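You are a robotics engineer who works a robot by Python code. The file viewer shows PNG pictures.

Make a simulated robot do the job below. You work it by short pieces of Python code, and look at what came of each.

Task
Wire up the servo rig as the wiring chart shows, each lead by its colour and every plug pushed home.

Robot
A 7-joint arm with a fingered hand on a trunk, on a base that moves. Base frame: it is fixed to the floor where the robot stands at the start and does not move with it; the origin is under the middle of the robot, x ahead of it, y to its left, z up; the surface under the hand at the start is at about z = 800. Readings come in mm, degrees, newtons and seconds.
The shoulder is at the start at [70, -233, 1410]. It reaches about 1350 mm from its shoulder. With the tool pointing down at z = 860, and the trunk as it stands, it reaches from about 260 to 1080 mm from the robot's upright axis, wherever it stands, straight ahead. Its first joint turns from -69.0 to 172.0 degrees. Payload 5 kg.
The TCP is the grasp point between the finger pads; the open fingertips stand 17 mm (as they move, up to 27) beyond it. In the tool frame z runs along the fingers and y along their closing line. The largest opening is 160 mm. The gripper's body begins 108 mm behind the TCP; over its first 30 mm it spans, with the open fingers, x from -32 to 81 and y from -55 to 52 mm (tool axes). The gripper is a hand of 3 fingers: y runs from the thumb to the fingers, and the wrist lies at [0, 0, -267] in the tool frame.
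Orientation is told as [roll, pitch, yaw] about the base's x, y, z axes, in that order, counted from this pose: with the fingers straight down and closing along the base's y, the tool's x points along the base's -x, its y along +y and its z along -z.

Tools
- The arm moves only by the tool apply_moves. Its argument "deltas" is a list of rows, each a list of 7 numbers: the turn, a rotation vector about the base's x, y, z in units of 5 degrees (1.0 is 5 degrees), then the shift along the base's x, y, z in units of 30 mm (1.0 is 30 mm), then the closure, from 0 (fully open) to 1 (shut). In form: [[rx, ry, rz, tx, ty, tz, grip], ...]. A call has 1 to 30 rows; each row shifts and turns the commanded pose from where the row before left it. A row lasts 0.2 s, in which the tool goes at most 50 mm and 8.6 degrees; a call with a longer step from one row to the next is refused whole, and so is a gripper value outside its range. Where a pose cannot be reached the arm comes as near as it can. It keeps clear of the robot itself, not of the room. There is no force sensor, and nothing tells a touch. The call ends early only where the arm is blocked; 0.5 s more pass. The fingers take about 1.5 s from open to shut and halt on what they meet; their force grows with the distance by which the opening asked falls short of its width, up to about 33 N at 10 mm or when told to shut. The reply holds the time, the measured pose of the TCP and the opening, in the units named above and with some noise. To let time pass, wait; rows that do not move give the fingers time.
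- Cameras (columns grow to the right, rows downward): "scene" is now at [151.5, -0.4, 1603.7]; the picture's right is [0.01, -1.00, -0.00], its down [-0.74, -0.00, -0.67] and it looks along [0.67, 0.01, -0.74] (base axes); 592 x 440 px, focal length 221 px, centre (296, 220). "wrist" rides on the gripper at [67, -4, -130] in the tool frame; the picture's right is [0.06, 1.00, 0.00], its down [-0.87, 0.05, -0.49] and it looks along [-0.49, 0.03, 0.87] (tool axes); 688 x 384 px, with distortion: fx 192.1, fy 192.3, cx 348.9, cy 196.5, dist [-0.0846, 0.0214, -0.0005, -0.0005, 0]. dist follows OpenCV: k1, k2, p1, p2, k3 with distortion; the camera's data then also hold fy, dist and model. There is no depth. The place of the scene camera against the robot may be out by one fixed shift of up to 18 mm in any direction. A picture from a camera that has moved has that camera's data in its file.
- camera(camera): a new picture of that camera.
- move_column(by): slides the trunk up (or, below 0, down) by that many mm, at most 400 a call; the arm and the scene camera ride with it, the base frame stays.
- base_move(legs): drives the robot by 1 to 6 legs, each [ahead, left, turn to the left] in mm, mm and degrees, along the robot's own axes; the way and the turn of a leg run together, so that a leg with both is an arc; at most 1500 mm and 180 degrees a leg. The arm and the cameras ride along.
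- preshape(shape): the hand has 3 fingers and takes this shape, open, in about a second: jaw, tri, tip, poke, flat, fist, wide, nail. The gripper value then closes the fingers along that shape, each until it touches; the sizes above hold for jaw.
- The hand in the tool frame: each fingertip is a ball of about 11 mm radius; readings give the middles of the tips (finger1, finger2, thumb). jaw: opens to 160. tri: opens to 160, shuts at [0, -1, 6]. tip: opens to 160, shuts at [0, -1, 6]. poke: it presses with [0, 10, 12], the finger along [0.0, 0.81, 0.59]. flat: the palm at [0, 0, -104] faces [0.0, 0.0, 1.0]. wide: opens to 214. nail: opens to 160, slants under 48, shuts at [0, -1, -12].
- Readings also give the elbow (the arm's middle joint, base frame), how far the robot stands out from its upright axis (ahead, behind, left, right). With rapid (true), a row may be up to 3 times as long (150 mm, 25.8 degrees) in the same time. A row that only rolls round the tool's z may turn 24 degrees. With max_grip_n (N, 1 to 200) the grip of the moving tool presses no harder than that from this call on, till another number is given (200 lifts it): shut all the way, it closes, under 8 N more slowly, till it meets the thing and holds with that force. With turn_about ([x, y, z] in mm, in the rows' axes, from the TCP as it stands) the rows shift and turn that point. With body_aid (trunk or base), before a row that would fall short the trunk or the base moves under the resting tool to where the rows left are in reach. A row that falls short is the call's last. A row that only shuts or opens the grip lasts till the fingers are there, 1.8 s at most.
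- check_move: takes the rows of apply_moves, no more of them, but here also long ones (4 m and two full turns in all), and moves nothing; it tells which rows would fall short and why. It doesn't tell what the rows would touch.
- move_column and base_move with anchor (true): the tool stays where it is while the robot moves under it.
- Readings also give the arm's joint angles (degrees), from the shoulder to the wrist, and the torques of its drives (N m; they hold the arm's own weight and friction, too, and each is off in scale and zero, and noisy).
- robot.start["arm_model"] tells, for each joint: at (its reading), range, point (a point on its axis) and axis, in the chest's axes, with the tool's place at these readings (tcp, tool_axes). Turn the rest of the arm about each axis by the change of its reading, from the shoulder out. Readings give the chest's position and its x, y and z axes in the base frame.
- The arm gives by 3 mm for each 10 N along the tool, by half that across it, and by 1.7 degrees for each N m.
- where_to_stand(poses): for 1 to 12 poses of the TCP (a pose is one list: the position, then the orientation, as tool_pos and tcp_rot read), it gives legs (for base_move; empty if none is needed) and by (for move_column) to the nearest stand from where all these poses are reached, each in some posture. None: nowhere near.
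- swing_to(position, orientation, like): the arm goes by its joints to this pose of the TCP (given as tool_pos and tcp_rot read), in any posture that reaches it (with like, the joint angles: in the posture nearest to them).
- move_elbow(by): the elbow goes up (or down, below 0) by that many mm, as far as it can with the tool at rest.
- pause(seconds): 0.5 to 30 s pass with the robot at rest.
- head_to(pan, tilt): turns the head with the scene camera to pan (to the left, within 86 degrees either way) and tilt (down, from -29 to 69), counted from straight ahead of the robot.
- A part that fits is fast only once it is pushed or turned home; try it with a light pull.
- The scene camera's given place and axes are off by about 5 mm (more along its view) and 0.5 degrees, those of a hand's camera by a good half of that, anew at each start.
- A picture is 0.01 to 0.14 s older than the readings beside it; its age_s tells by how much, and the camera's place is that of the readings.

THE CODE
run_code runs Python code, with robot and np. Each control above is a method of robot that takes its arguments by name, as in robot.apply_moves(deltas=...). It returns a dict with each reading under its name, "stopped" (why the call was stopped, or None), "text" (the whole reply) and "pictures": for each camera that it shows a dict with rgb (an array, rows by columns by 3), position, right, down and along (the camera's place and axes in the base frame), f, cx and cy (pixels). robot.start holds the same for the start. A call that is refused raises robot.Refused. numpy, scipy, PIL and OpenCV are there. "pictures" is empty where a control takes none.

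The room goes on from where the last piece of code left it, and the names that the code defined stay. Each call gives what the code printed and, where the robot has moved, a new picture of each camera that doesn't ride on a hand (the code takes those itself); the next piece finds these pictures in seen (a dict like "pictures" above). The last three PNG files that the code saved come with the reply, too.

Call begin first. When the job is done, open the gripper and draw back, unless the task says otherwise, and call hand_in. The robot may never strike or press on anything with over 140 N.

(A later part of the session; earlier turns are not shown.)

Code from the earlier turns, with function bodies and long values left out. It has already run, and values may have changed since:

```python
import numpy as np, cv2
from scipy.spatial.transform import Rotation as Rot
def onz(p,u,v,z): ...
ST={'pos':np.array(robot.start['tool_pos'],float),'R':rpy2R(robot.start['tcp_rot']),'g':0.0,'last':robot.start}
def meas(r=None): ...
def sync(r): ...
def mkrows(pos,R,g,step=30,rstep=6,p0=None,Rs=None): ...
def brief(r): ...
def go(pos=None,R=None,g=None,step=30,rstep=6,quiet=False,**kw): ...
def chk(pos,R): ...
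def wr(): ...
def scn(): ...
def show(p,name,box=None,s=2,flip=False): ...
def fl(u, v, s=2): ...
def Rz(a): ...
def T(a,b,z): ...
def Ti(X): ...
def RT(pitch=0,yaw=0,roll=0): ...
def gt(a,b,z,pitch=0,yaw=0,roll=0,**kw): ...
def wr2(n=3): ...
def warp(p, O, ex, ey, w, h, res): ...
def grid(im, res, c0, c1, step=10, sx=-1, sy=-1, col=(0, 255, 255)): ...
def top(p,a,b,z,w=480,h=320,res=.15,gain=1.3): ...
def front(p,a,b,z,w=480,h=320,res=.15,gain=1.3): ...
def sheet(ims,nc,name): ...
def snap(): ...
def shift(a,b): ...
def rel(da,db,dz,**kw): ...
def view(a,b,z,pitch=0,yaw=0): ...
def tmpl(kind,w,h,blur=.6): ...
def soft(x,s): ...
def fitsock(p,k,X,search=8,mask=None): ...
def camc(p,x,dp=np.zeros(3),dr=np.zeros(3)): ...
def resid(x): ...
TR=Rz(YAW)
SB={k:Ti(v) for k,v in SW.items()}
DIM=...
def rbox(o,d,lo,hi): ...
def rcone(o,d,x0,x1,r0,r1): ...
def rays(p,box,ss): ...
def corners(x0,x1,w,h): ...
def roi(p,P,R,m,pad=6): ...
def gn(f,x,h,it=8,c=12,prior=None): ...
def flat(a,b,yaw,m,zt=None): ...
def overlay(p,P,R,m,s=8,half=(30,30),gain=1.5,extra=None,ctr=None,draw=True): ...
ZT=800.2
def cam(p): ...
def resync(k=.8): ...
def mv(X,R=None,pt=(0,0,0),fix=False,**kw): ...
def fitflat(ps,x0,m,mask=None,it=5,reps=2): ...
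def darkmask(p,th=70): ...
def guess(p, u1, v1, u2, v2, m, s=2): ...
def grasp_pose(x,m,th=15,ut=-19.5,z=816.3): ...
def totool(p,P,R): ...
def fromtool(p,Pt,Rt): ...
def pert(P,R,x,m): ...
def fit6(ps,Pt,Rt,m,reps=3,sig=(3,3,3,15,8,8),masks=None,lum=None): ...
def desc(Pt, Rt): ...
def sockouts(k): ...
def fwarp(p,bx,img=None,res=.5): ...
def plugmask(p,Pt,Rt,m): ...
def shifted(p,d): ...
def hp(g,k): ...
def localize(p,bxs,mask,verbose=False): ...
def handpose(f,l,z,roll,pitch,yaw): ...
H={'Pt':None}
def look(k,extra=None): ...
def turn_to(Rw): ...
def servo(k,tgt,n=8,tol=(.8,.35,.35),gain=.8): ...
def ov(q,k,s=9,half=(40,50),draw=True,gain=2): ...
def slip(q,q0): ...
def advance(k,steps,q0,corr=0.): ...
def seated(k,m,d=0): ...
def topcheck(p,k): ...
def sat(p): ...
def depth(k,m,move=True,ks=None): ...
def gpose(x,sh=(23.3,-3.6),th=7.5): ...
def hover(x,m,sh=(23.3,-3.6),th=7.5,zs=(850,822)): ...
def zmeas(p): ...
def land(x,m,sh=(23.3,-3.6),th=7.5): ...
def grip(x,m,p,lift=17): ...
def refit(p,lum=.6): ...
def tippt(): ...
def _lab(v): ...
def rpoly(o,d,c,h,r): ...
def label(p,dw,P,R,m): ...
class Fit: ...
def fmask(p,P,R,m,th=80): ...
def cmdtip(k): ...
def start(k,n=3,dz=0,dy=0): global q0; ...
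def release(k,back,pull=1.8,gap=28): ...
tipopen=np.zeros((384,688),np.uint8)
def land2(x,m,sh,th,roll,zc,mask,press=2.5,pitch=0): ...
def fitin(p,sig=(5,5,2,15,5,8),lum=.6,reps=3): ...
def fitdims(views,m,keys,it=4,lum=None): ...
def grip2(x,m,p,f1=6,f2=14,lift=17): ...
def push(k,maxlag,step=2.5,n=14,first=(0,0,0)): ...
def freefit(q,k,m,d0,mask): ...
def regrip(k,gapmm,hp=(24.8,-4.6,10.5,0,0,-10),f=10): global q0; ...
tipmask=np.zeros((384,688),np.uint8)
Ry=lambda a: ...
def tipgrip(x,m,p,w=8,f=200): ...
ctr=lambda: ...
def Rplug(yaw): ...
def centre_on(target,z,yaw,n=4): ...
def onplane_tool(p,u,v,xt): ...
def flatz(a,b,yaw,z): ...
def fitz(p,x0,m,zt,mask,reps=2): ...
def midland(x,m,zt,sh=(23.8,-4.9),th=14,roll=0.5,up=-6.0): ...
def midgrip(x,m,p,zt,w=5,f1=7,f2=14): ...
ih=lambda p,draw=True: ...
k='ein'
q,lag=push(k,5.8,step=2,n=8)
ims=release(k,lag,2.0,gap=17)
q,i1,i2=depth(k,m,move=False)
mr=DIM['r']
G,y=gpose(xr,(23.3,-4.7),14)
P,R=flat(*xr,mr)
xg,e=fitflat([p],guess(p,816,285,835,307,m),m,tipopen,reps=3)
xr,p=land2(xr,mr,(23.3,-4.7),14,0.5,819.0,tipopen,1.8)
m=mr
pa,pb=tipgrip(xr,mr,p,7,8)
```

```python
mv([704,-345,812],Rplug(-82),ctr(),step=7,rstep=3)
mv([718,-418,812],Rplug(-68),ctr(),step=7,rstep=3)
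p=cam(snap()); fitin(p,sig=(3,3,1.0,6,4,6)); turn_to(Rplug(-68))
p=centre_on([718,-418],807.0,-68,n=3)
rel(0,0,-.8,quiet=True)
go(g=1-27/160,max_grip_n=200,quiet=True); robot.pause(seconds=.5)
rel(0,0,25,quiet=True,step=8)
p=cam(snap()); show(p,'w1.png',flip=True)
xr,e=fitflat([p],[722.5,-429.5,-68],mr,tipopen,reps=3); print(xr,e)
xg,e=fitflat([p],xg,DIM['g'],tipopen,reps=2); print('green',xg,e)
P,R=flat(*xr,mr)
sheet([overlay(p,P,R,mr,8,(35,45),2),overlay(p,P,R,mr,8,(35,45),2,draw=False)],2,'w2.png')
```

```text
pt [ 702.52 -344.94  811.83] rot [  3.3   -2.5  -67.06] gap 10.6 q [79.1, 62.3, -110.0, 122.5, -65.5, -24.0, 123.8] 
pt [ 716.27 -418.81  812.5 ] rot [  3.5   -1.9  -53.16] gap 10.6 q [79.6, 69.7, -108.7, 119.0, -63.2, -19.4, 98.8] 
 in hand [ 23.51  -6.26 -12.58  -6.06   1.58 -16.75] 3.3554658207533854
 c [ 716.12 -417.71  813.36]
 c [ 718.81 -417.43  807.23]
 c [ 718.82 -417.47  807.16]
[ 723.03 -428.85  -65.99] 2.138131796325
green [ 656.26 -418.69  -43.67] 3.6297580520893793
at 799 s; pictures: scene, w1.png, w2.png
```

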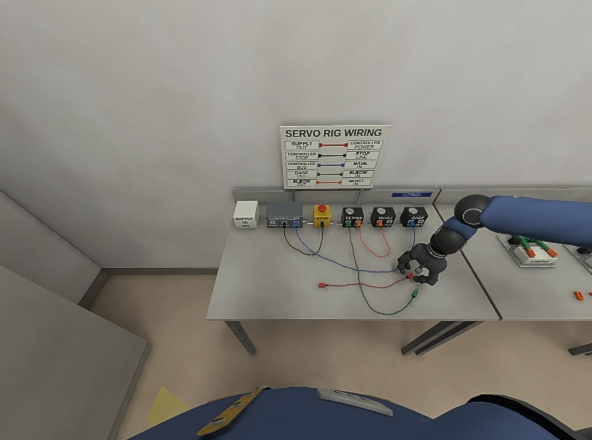

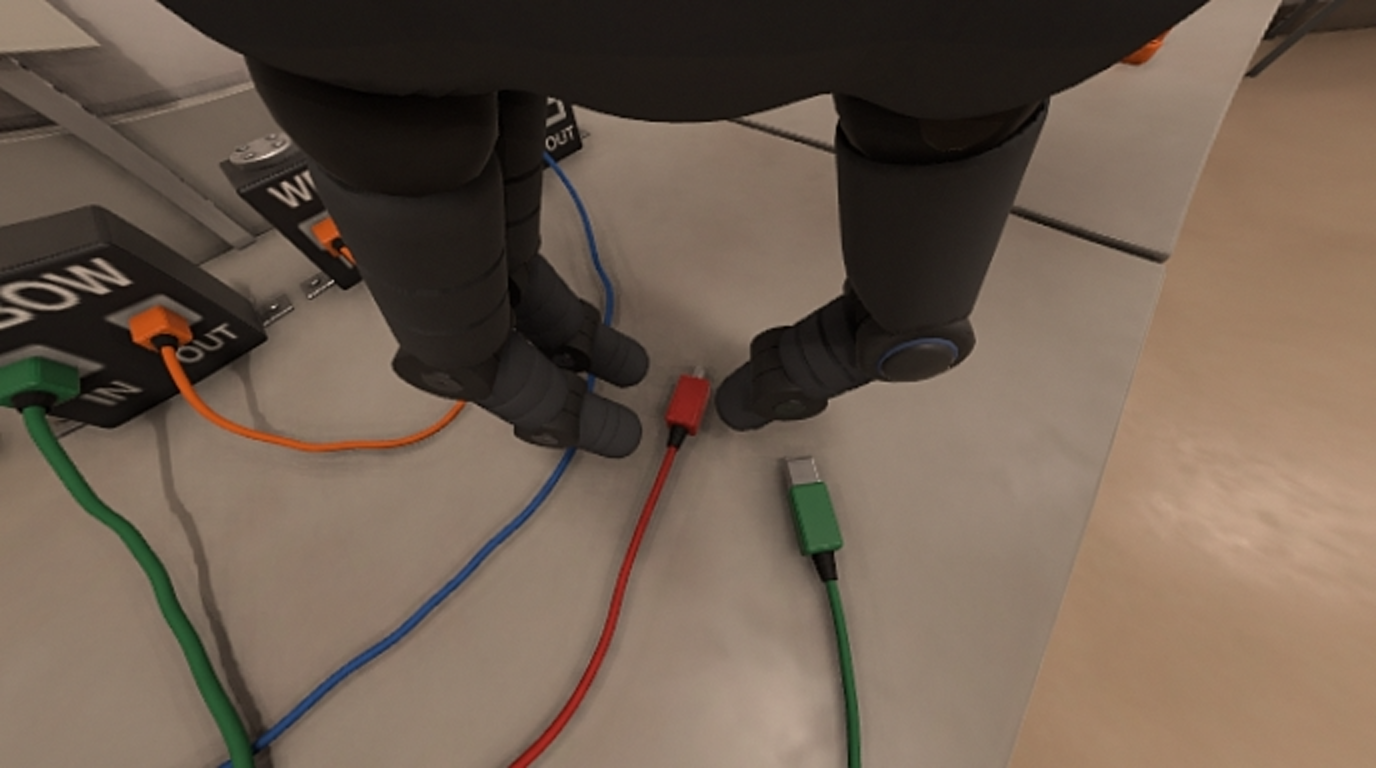

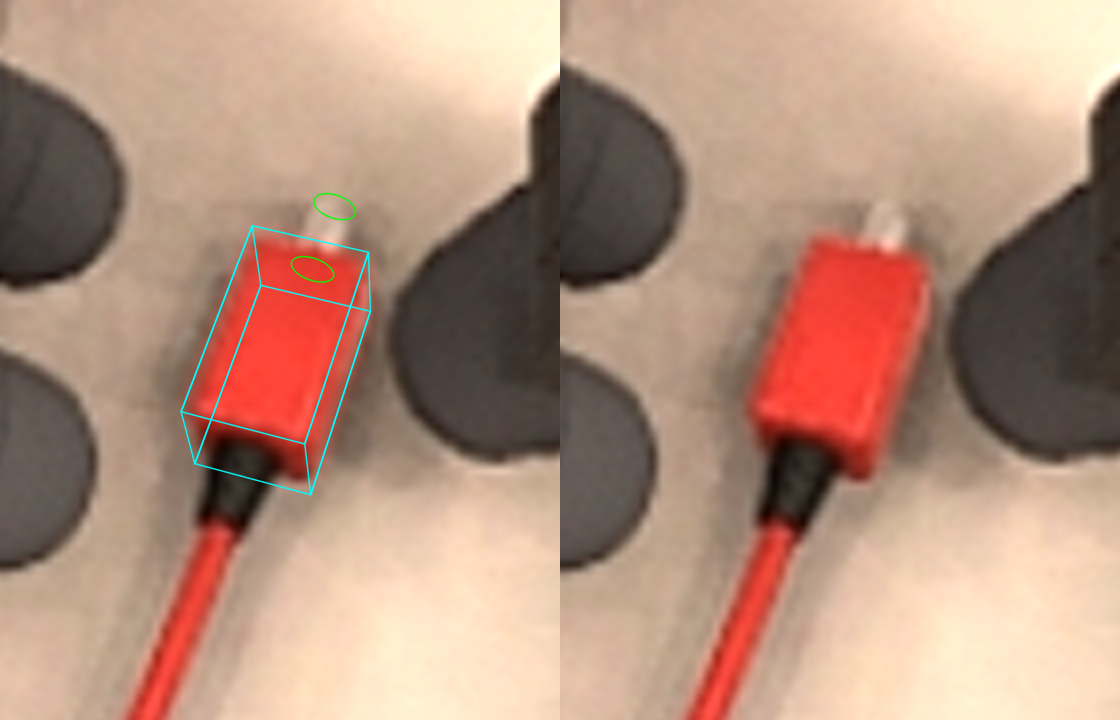

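```python
xr2=xr.copy()
m=DIM['g']
G,y=gpose(xg,(23.3,-4.7),14)
mv([G[0],G[1],850],RT(0,y,.5),step=15,rstep=6)
xg,p=land2(xg,m,(23.3,-4.7),14,0.5,819.0,tipopen,1.8)
xr,e=fitflat([p],xr2,mr,tipopen,reps=2); print('red',xr,e)
pa,pb=tipgrip(xg,m,p,8.3,8)
fitin(pb,sig=(4,4,1.2,10,4,8))
show(pb,'w1.png',flip=True)
sheet([ih(pa,False),ih(pb),ih(pb,False)],3,'w2.png')
```

```text
pt [ 637.9  -402.96  850.2 ] rot [  0.7   -0.2  -29.96] gap 26.8 q [81.7, 73.5, -110.5, 126.8, -67.3, -19.0, 80.1] 
pt [ 638.03 -403.38  840.  ] rot [  0.6    0.1  -29.46] gap 26.9 q [80.7, 73.2, -110.6, 126.0, -66.4, -19.3, 79.0] 
pt [ 638.02 -406.62  824.  ] rot [  0.6    0.1  -28.36] gap 26.9 q [79.2, 72.8, -111.0, 124.6, -64.7, -19.8, 76.4] 
 err [0.25 0.58] 824.4525908358884 [ 23.31  -4.2  -18.9   -0.54  -0.3  -13.85]
 down 818.6115156993457 [ 23.13  -4.75 -12.18  -0.53  -0.37 -13.84] [[15.5, 24.1, 5.5], [-15.2, 24.6, 6.1], [0.7, -25.7, 4.9]]
red [ 721.56 -431.09  -66.58] 2.338774624070441
 shut 817.585015793143 12.6 [[15.0, 12.9, 5.8], [-14.6, 14.0, 5.1], [0.5, -16.3, 3.4]]
12.3 [[15.0, 12.9, 5.8], [-14.7, 14.3, 6.8], [0.5, -16.3, 3.4]]
12.3 [[15.0, 12.9, 5.8], [-14.7, 14.3, 6.8], [0.5, -16.3, 3.4]]
12.3 [[15.0, 12.9, 5.8], [-14.7, 14.3, 6.8], [0.5, -16.3, 3.4]]
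 guess [ 23.13  -4.75 -11.89  -0.53  -0.37 -13.84]
 in hand [ 23.91  -5.78 -11.38  -5.63  -2.05 -12.92] 2.9435912801419284
at 810 s; pictures: scene, w1.png, w2.png
```

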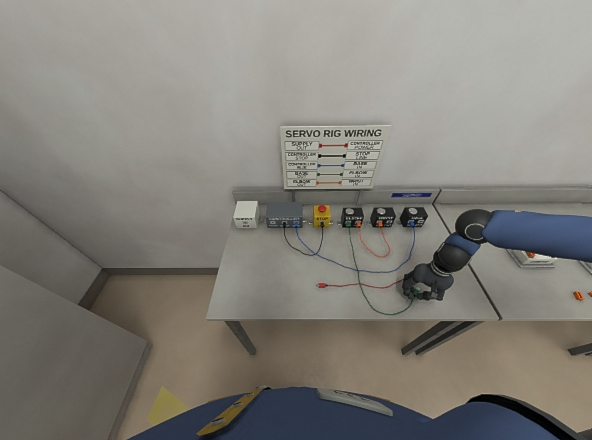

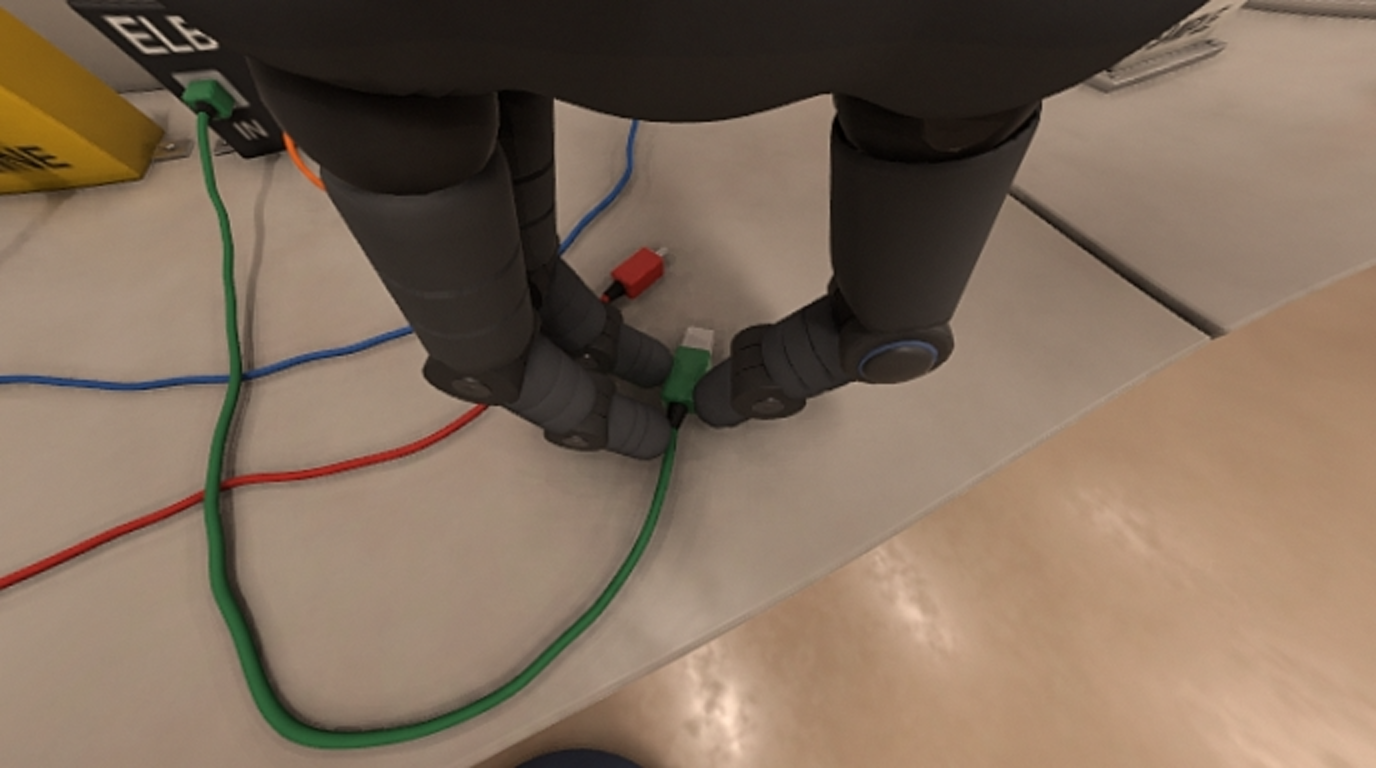

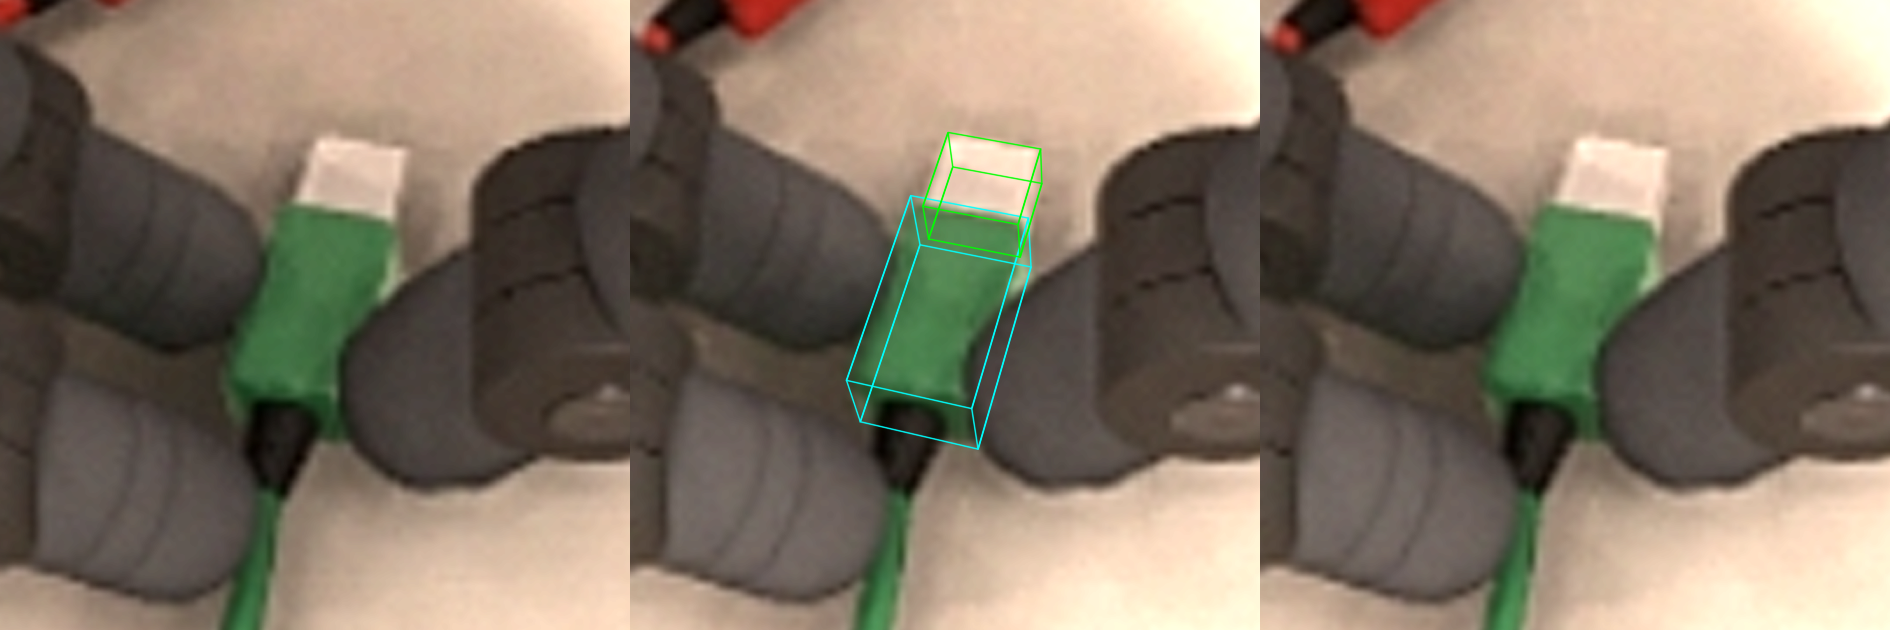

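```python
c0=Ti(ST['pos']+ST['R']@ctr()); print(c0)
mv([c0[0]+5,c0[1]-3,830],None,ctr(),step=5)
yr=-66.3; u=np.array([np.cos(np.radians(yr)),np.sin(np.radians(yr))])
cr=np.array([722.3,-430.])-12.75*u
mv([cr[0]+22,cr[1]+6,834],Rplug(yr),ctr(),step=7,rstep=3)
c1=cr-u*42
mv([c1[0],c1[1],828],Rplug(yr),ctr(),step=7,rstep=3)
p=cam(snap()); fitin(p,sig=(4,4,.8,8,4,8))
xr,e=fitflat([p],[722.3,-430,yr],mr,tipmask|plugmask(p,H['Pt'],H['Rt'],m),reps=3); print('red',xr,e,ST['last']['fingertips'])
show(p,'w1.png',flip=True)
sheet([ih(p),overlay(p,*flat(*xr,mr),mr,7,(45,45),2)],2,'w2.png')
```

```text
[ 647.48 -412.86  812.89]
pt [ 650.86 -416.68  830.62] rot [  0.5    0.1  -28.16] gap 12.3 q [80.2, 73.5, -109.5, 125.3, -66.8, -18.5, 77.0] 
pt [ 739.22 -414.48  832.09] rot [  5.9    0.7  -53.06] gap 12.2 q [83.5, 70.6, -109.3, 118.1, -62.4, -14.1, 97.1] 
pt [ 702.15 -379.43  827.41] rot [  5.9    0.6  -52.96] gap 12.2 q [81.5, 70.2, -109.2, 123.4, -62.3, -18.1, 101.8] 
 in hand [ 24.37  -5.7  -12.19  -5.    -1.61 -12.62] 4.637112186661291
red [ 724.87 -429.27  -65.35] 1.479447008056381 [[15.0, 12.9, 5.8], [-14.7, 14.3, 6.8], [0.5, -16.3, 3.4]]
at 816 s; pictures: scene, w1.png, w2.png
```

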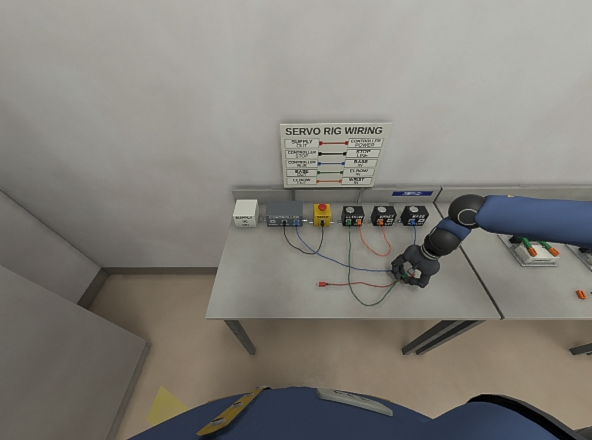

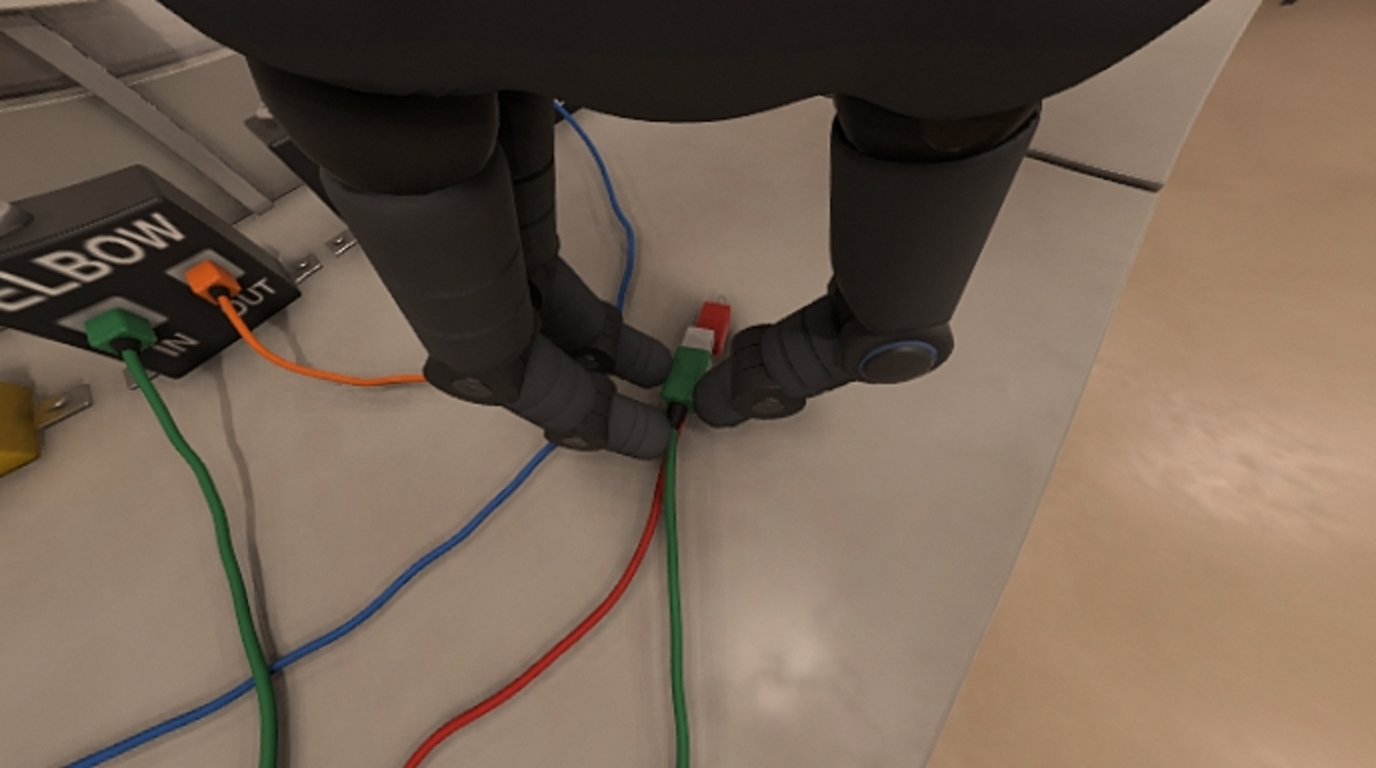

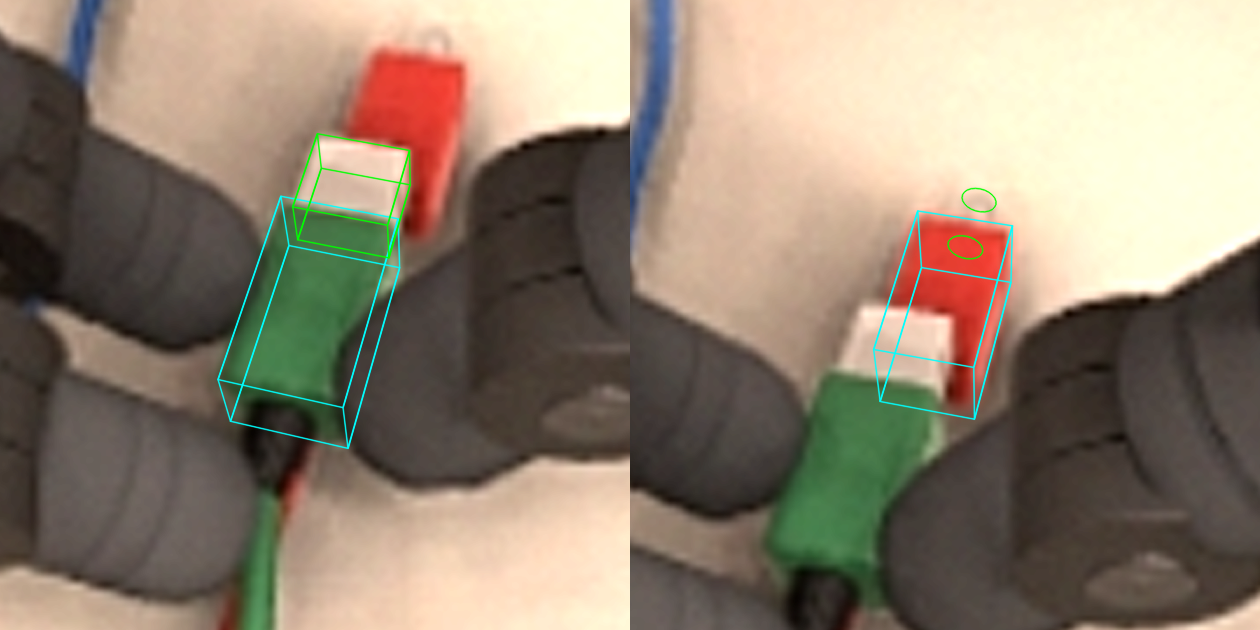

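```python
xs=[]
for i in range(3):
    p=cam(snap()); x_,e=fitflat([p],xr,mr,tipmask|plugmask(p,H['Pt'],H['Rt'],m),reps=1); xs.append(x_); print(x_)
xr=np.mean(xs+[xr,xr2],0); print(xr)
yr=xr[2]; u=np.array([np.cos(np.radians(yr)),np.sin(np.radians(yr))]); cr=xr[:2]-12.3*u
mv([cr[0],cr[1],825],Rplug(yr+2),ctr(),step=5,rstep=3)
p=cam(snap()); fitin(p,sig=(3,3,.6,6,3,6)); turn_to(Rplug(yr+2))
p=centre_on(cr,823.0,yr)
p=centre_on(cr,819.6,yr,n=3)
p0=cam(snap()); P,R=fromtool(p0,H['Pt'],H['Rt']); print('centre',cr,Ti(P+R@[-m['L']/2,0,0]),Rot.from_matrix(TR.T@R).as_euler('xyz',degrees=True),ST['last']['fingertips'])
show(p0,'w1.png',flip=True)
sheet([ih(p0),overlay(p0,*flat(*xr,mr),mr,7,(45,45),2),ih(p0,False)],3,'w2.png')
```

```text
[ 724.83 -429.27  -65.36]
[ 724.88 -429.29  -65.29]
[ 724.83 -429.28  -65.48]
[ 724.49 -429.19  -65.49]
pt [ 719.66 -417.62  823.98] rot [  5.3    0.3  -50.96] gap 12.2 q [81.5, 71.8, -108.4, 119.4, -62.4, -15.6, 94.8] 
 in hand [ 24.19  -5.82 -11.67  -5.33  -3.21 -11.81] 3.6550529007795833
 c [ 720.18 -416.53  824.6 ]
 c [ 719.27 -418.67  823.76]
 c [ 719.27 -418.67  823.76]
 c [ 718.71 -418.42  818.83]
centre [ 719.39 -418.  ] [ 718.59 -419.12  818.79] [ -0.24  -0.24 -63.45] [[15.0, 12.9, 5.8], [-14.7, 14.3, 6.8], [0.5, -16.3, 3.4]]
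at 820 s; pictures: scene, w1.png, w2.png
```

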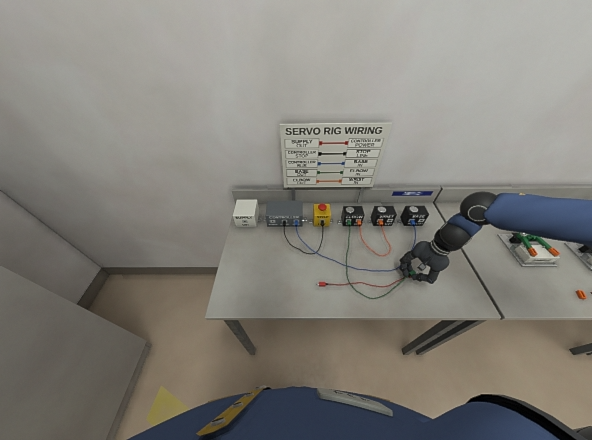

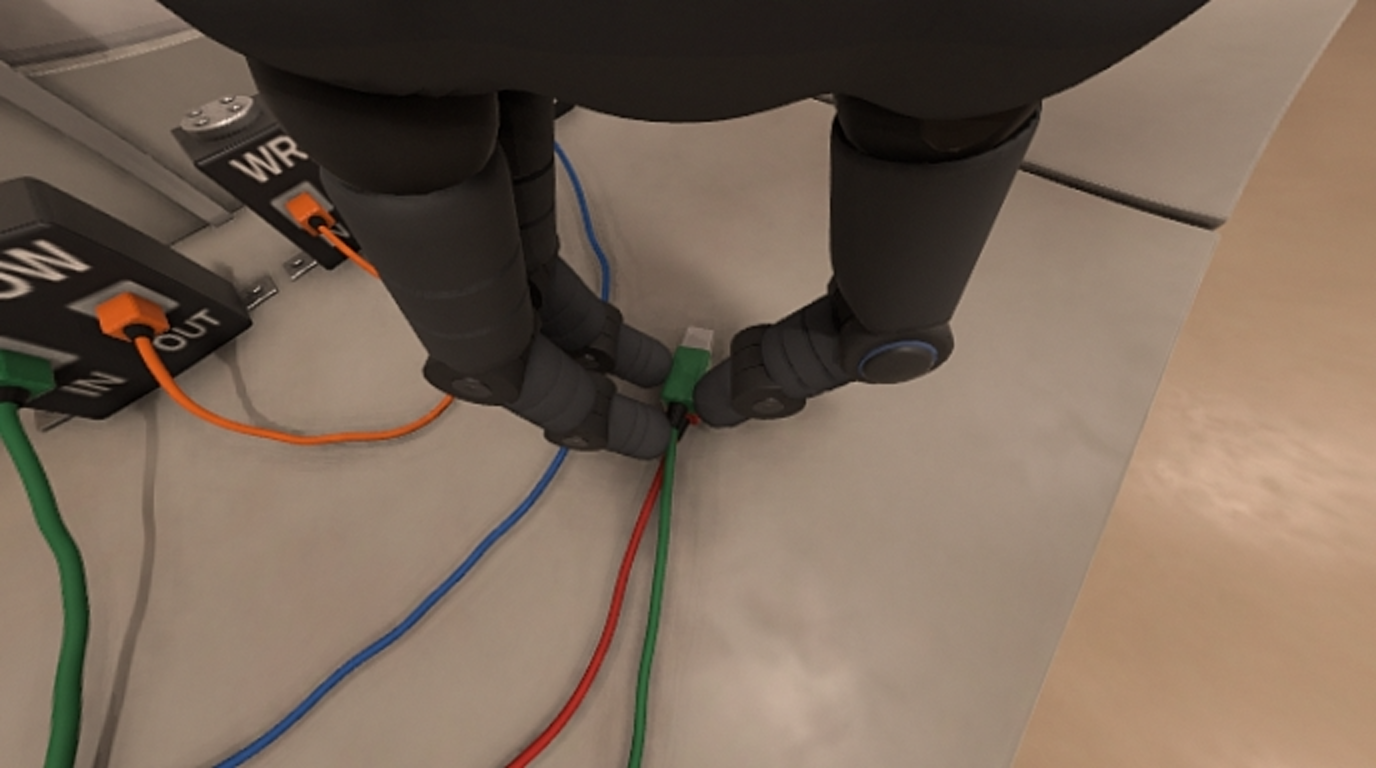

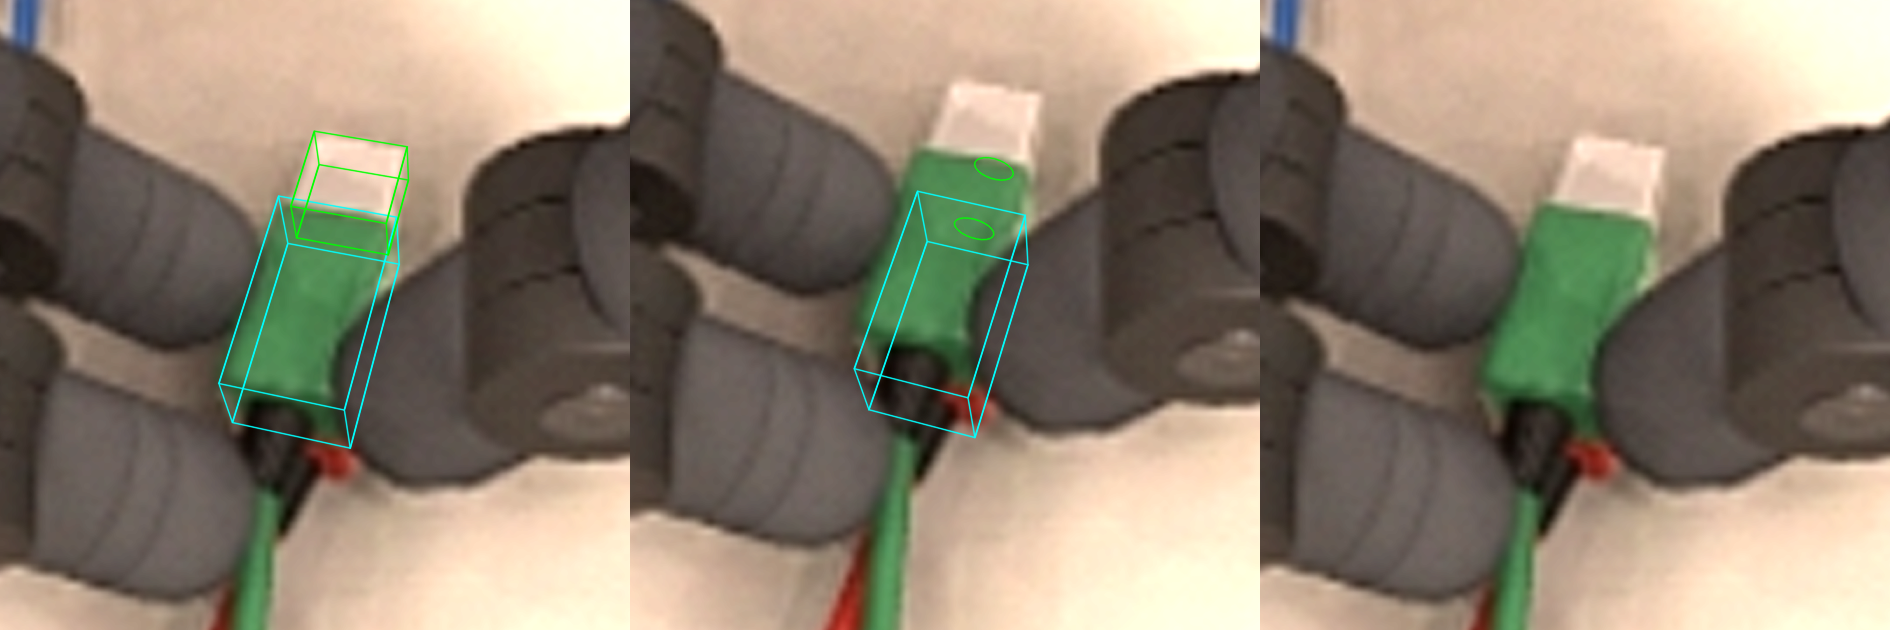

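```python
rel(-.5,-.2,-.3,quiet=True,step=2)
r=go(g=1-27/160,max_grip_n=200,quiet=True); r=robot.pause(seconds=1); ST['last']=r
p=cam(snap()); xg,e=fitz(p,[724,-430,-64],m,814.0,tipopen,3); print(xg,e,r['fingertips'])
P,R=flat(*xg,m,814.0); i0=overlay(p,P,R,m,7,(45,45),2); i1=overlay(p,P,R,m,7,(45,45),2,draw=False)
sheet([i0,i1],2,'w2.png')
```

```text
[ 726.26 -428.68  -55.93] 5.14421330064701 [[14.8, 24.0, 6.0], [-14.8, 23.8, 5.8], [-0.3, -26.1, 5.0]]
at 822 s; pictures: scene, w2.png
```

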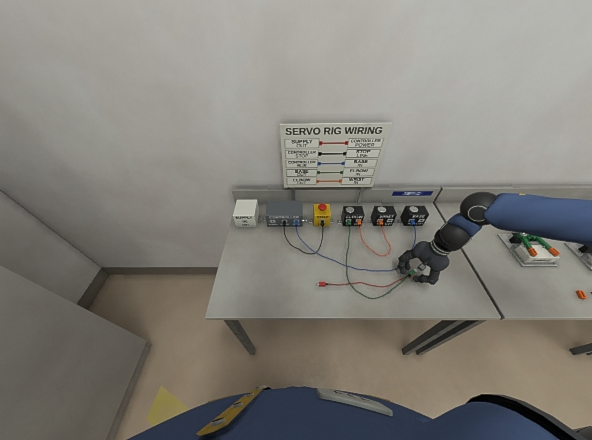

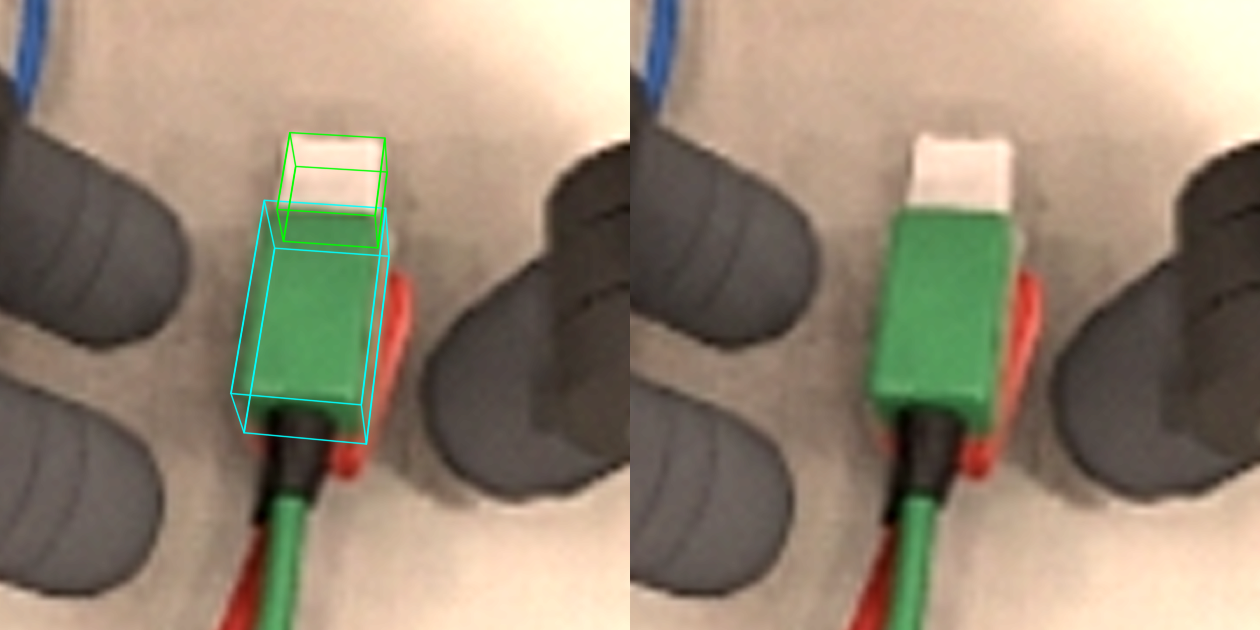

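```python
xg,p=midland(xg,m,814.0,th=13)
P,R=flat(*xg,m,814.0); i0=overlay(p,P,R,m,7,(45,45),2)
pa,pb=midgrip(xg,m,p,814.0)
fitin(pb,sig=(4,4,.7,8,4,8))
sheet([i0,ih(pa,False),ih(pb),ih(pb,False)],2,'w2.png')
```

```text
pt [ 712.53 -410.02  825.6 ] rot [  0.3   -0.2  -42.96] gap 28.0 q [82.7, 68.2, -110.5, 117.4, -66.3, -15.1, 89.9] 
 err [ 0.2   0.9  -0.26] [ 728.01 -429.19  -55.59] [ 23.36  -3.99  -6.63  -0.28  -0.   -12.65]
 err [-0.03  0.11 -0.18] [ 727.31 -428.05  -55.71] [ 23.72  -4.76  -6.34  -0.16  -0.03 -12.77]
 shut 825.6250387675092 7.9 [[15.1, 13.7, 7.0], [-14.9, 16.2, 7.0], [0.3, -16.0, 4.8]]
7.8 [[15.1, 13.7, 7.0], [-14.9, 16.2, 7.0], [0.3, -16.0, 4.8]]
8.2 [[15.0, 13.8, 6.4], [-14.8, 16.0, 6.1], [-0.4, -14.0, 5.3]]
 guess [ 23.72  -4.76  -5.93  -0.16  -0.03 -12.77]
 in hand [24.52 -2.42 -5.11 -1.96 -2.73 -7.93] 3.546206570411193
at 830 s; pictures: scene, w2.png
```

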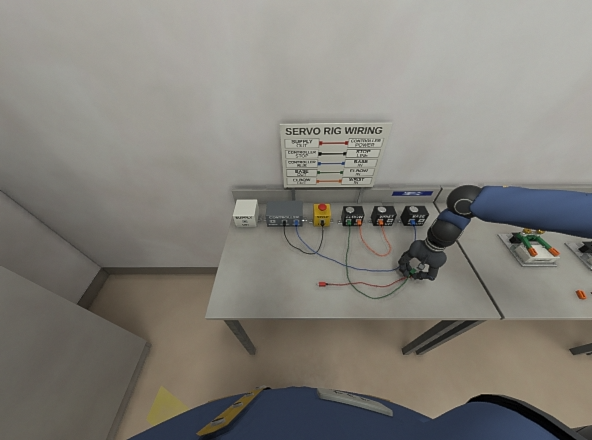

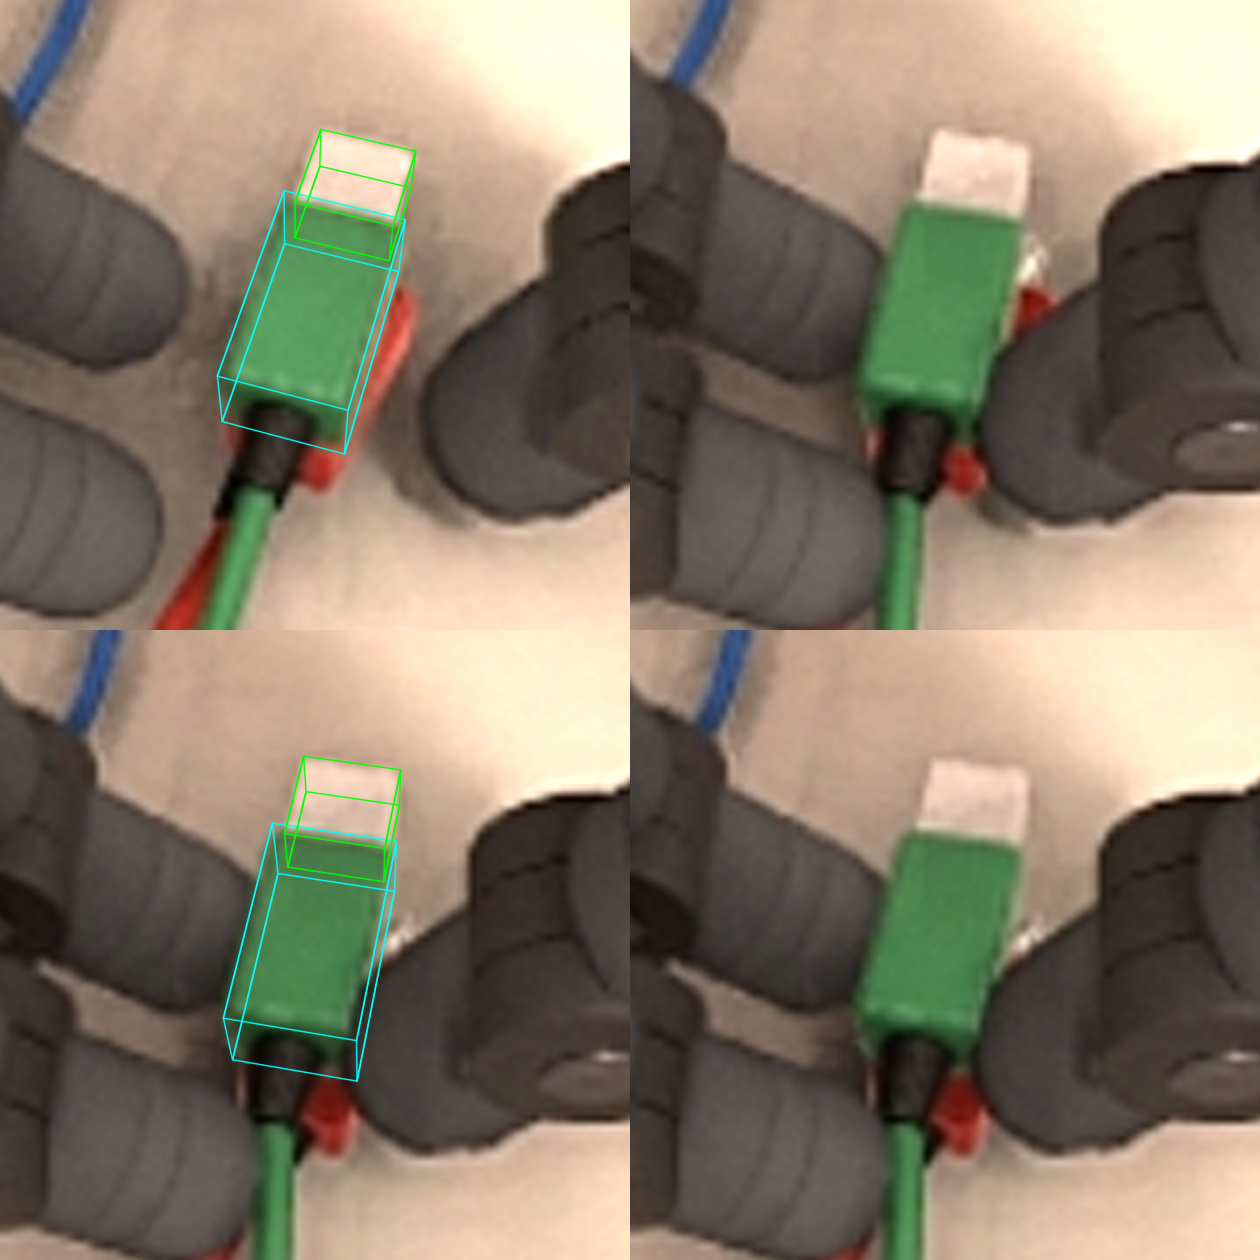

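```python
k='bout'
mv([730,-420,900],None,ctr(),step=12)
mv([830,-470,930],Rplug(-25),ctr(),step=14,rstep=5)
mv([905,-540,900],Rplug(0),ctr(),step=14,rstep=5)
p=cam(snap()); fitin(p,sig=(4,4,.7,5,3,8)); print(ST['last']['fingertips'])
mv(SB[k]+[-32,-2,20],TR@H['Rt'].T,tippt(),step=10,rstep=4)
mv(SB[k]+[-17,0,0],TR@H['Rt'].T,tippt(),step=8,rstep=4,fix=True)
q=look(k); fitin(q,sig=(3,3,.5,3,2,5)); print(q['tip'],q['ang']); 
show(q,'w1.png',flip=True)
sheet([ov(q,k),ov(q,k,draw=False)],2,'w2.png')
```

```text
pt [ 729.66 -423.23  897.9 ] rot [  0.4   -0.1  -42.96] gap 7.3 q [91.7, 70.2, -109.6, 121.3, -73.9, -9.2, 93.1] 
pt [ 830.98 -470.29  928.45] rot [  2.2    2.5  -16.66] gap 8.1 q [91.2, 66.8, -106.0, 104.7, -75.1, -0.4, 54.4] 
pt [ 903.8  -541.13  896.85] rot [2.2  2.5  8.04] gap 8.0 q [88.7, 61.7, -107.7, 86.7, -72.7, 2.9, 17.4] 
 in hand [24.73 -2.51 -5.86 -4.06 -0.26 -8.87] 6.546760238766601
[[15.0, 13.8, 6.4], [-15.0, 16.0, 7.3], [-0.4, -14.0, 5.3]]
pt [ 947.   -546.24  858.78] rot [ 4.   -0.6   8.94] gap 7.5 q [82.6, 61.4, -104.0, 82.7, -67.7, 2.4, 12.9] 
pt [ 961.69 -541.82  838.78] rot [ 4.   -0.6   8.94] gap 7.5 q [82.0, 59.5, -104.3, 80.1, -67.0, 3.0, 12.4] 
 in hand [24.62 -2.45 -5.64 -3.85 -0.69 -8.59] 4.398043700765385
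[-16.5    0.78  -1.52] [-0.16 -0.13 -0.04]
at 840 s; pictures: scene, w1.png, w2.png
```

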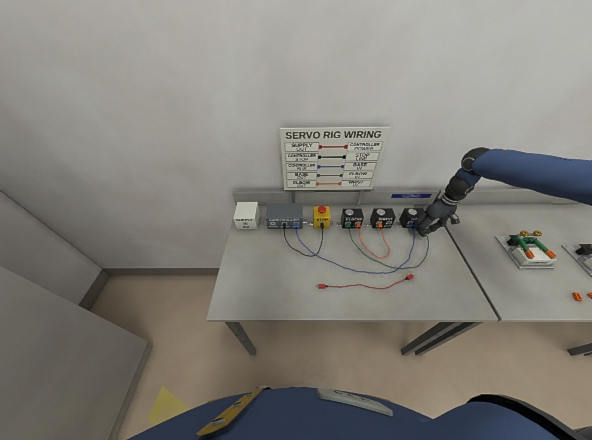

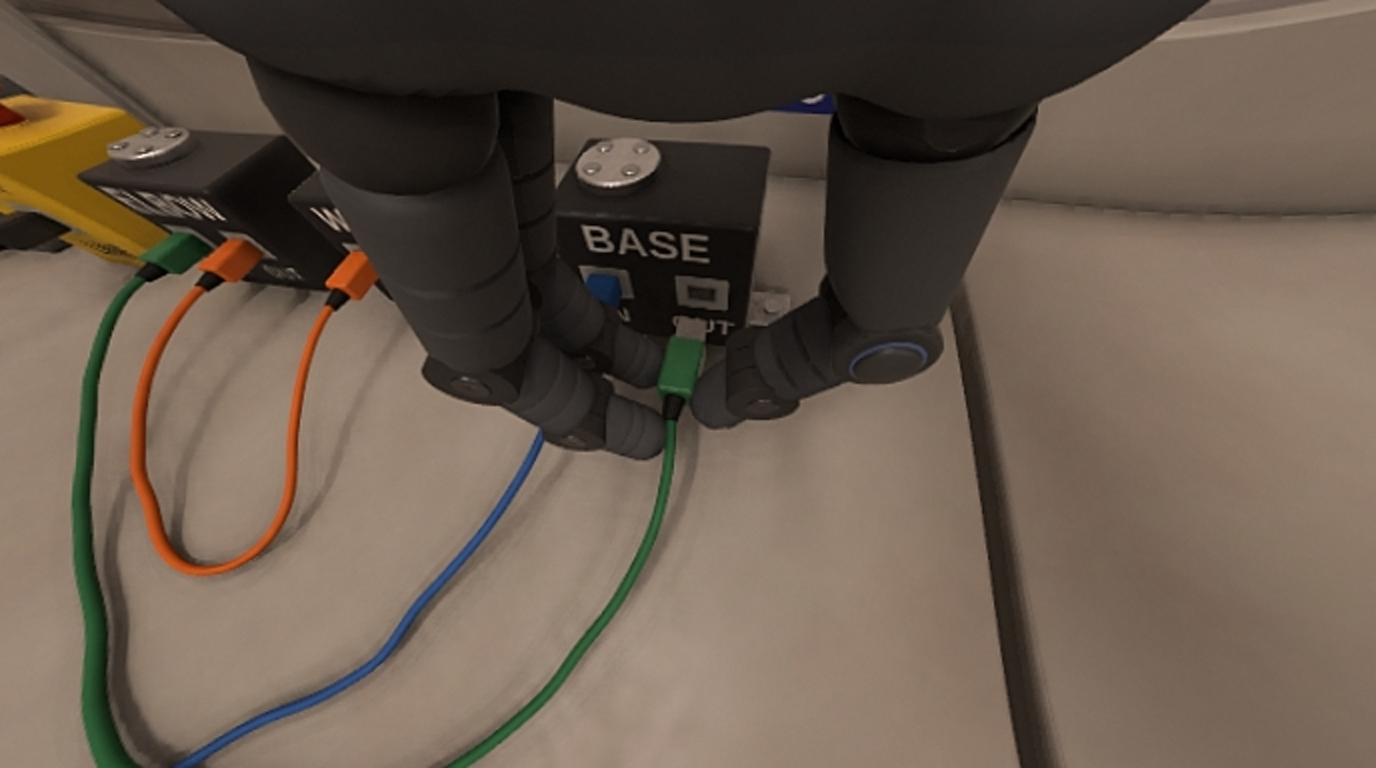

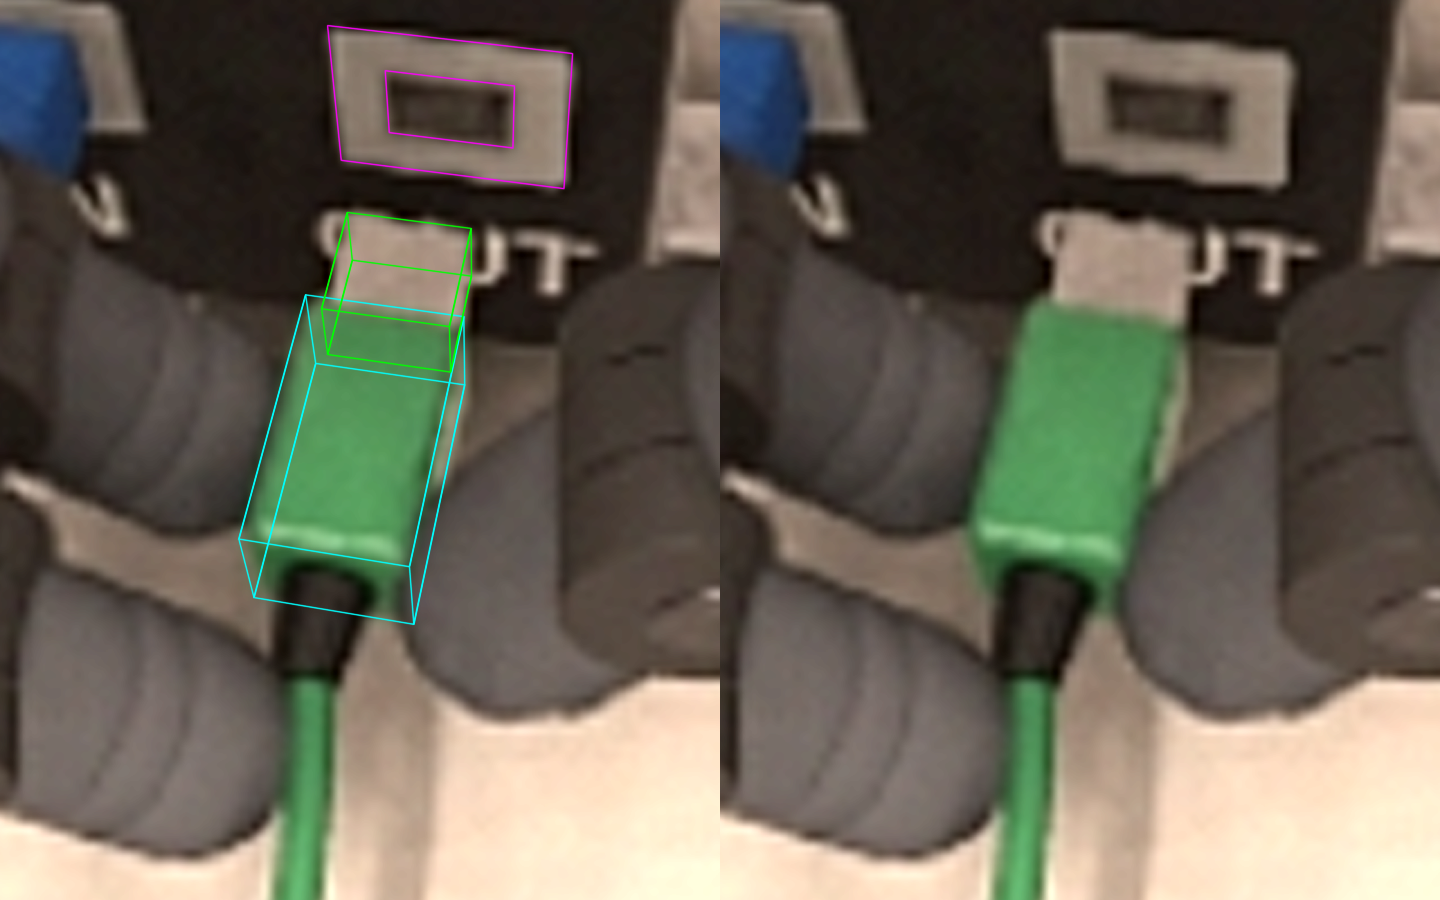

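```python
turn_to(TR@H['Rt'].T)
q=start(k,4,dz=0,dy=-.1)
```

```text
servo 7 tip [-2.58 -0.69 -0.01] ang [ 0.19 -0.07  0.37] gap 7.5
off [ 1.   -0.65  0.94]
cmd [ 0.42 -1.34  0.93] tip [-0.53 -0.69  1.1 ] ang [ 0.2  -0.13  0.38] slip [0.12 0.18] gap 7.6 
cmd [ 2.42 -1.34  0.93] tip [ 1.37 -0.5   0.59] ang [ 0.22 -0.15  0.37] slip [-0.01  0.37] gap 7.7 
cmd [ 4.42 -1.34  0.93] tip [ 2.35 -0.41  0.45] ang [ 0.2  -0.03  0.27] slip [-0.49  0.57] gap 7.6 
cmd [ 6.42 -1.34  0.93] tip [ 4.87 -0.42  0.44] ang [ 0.12 -0.08  0.23] slip [-0.35  0.5 ] gap 7.2
at 848 s; pictures: scene, w2.png
```

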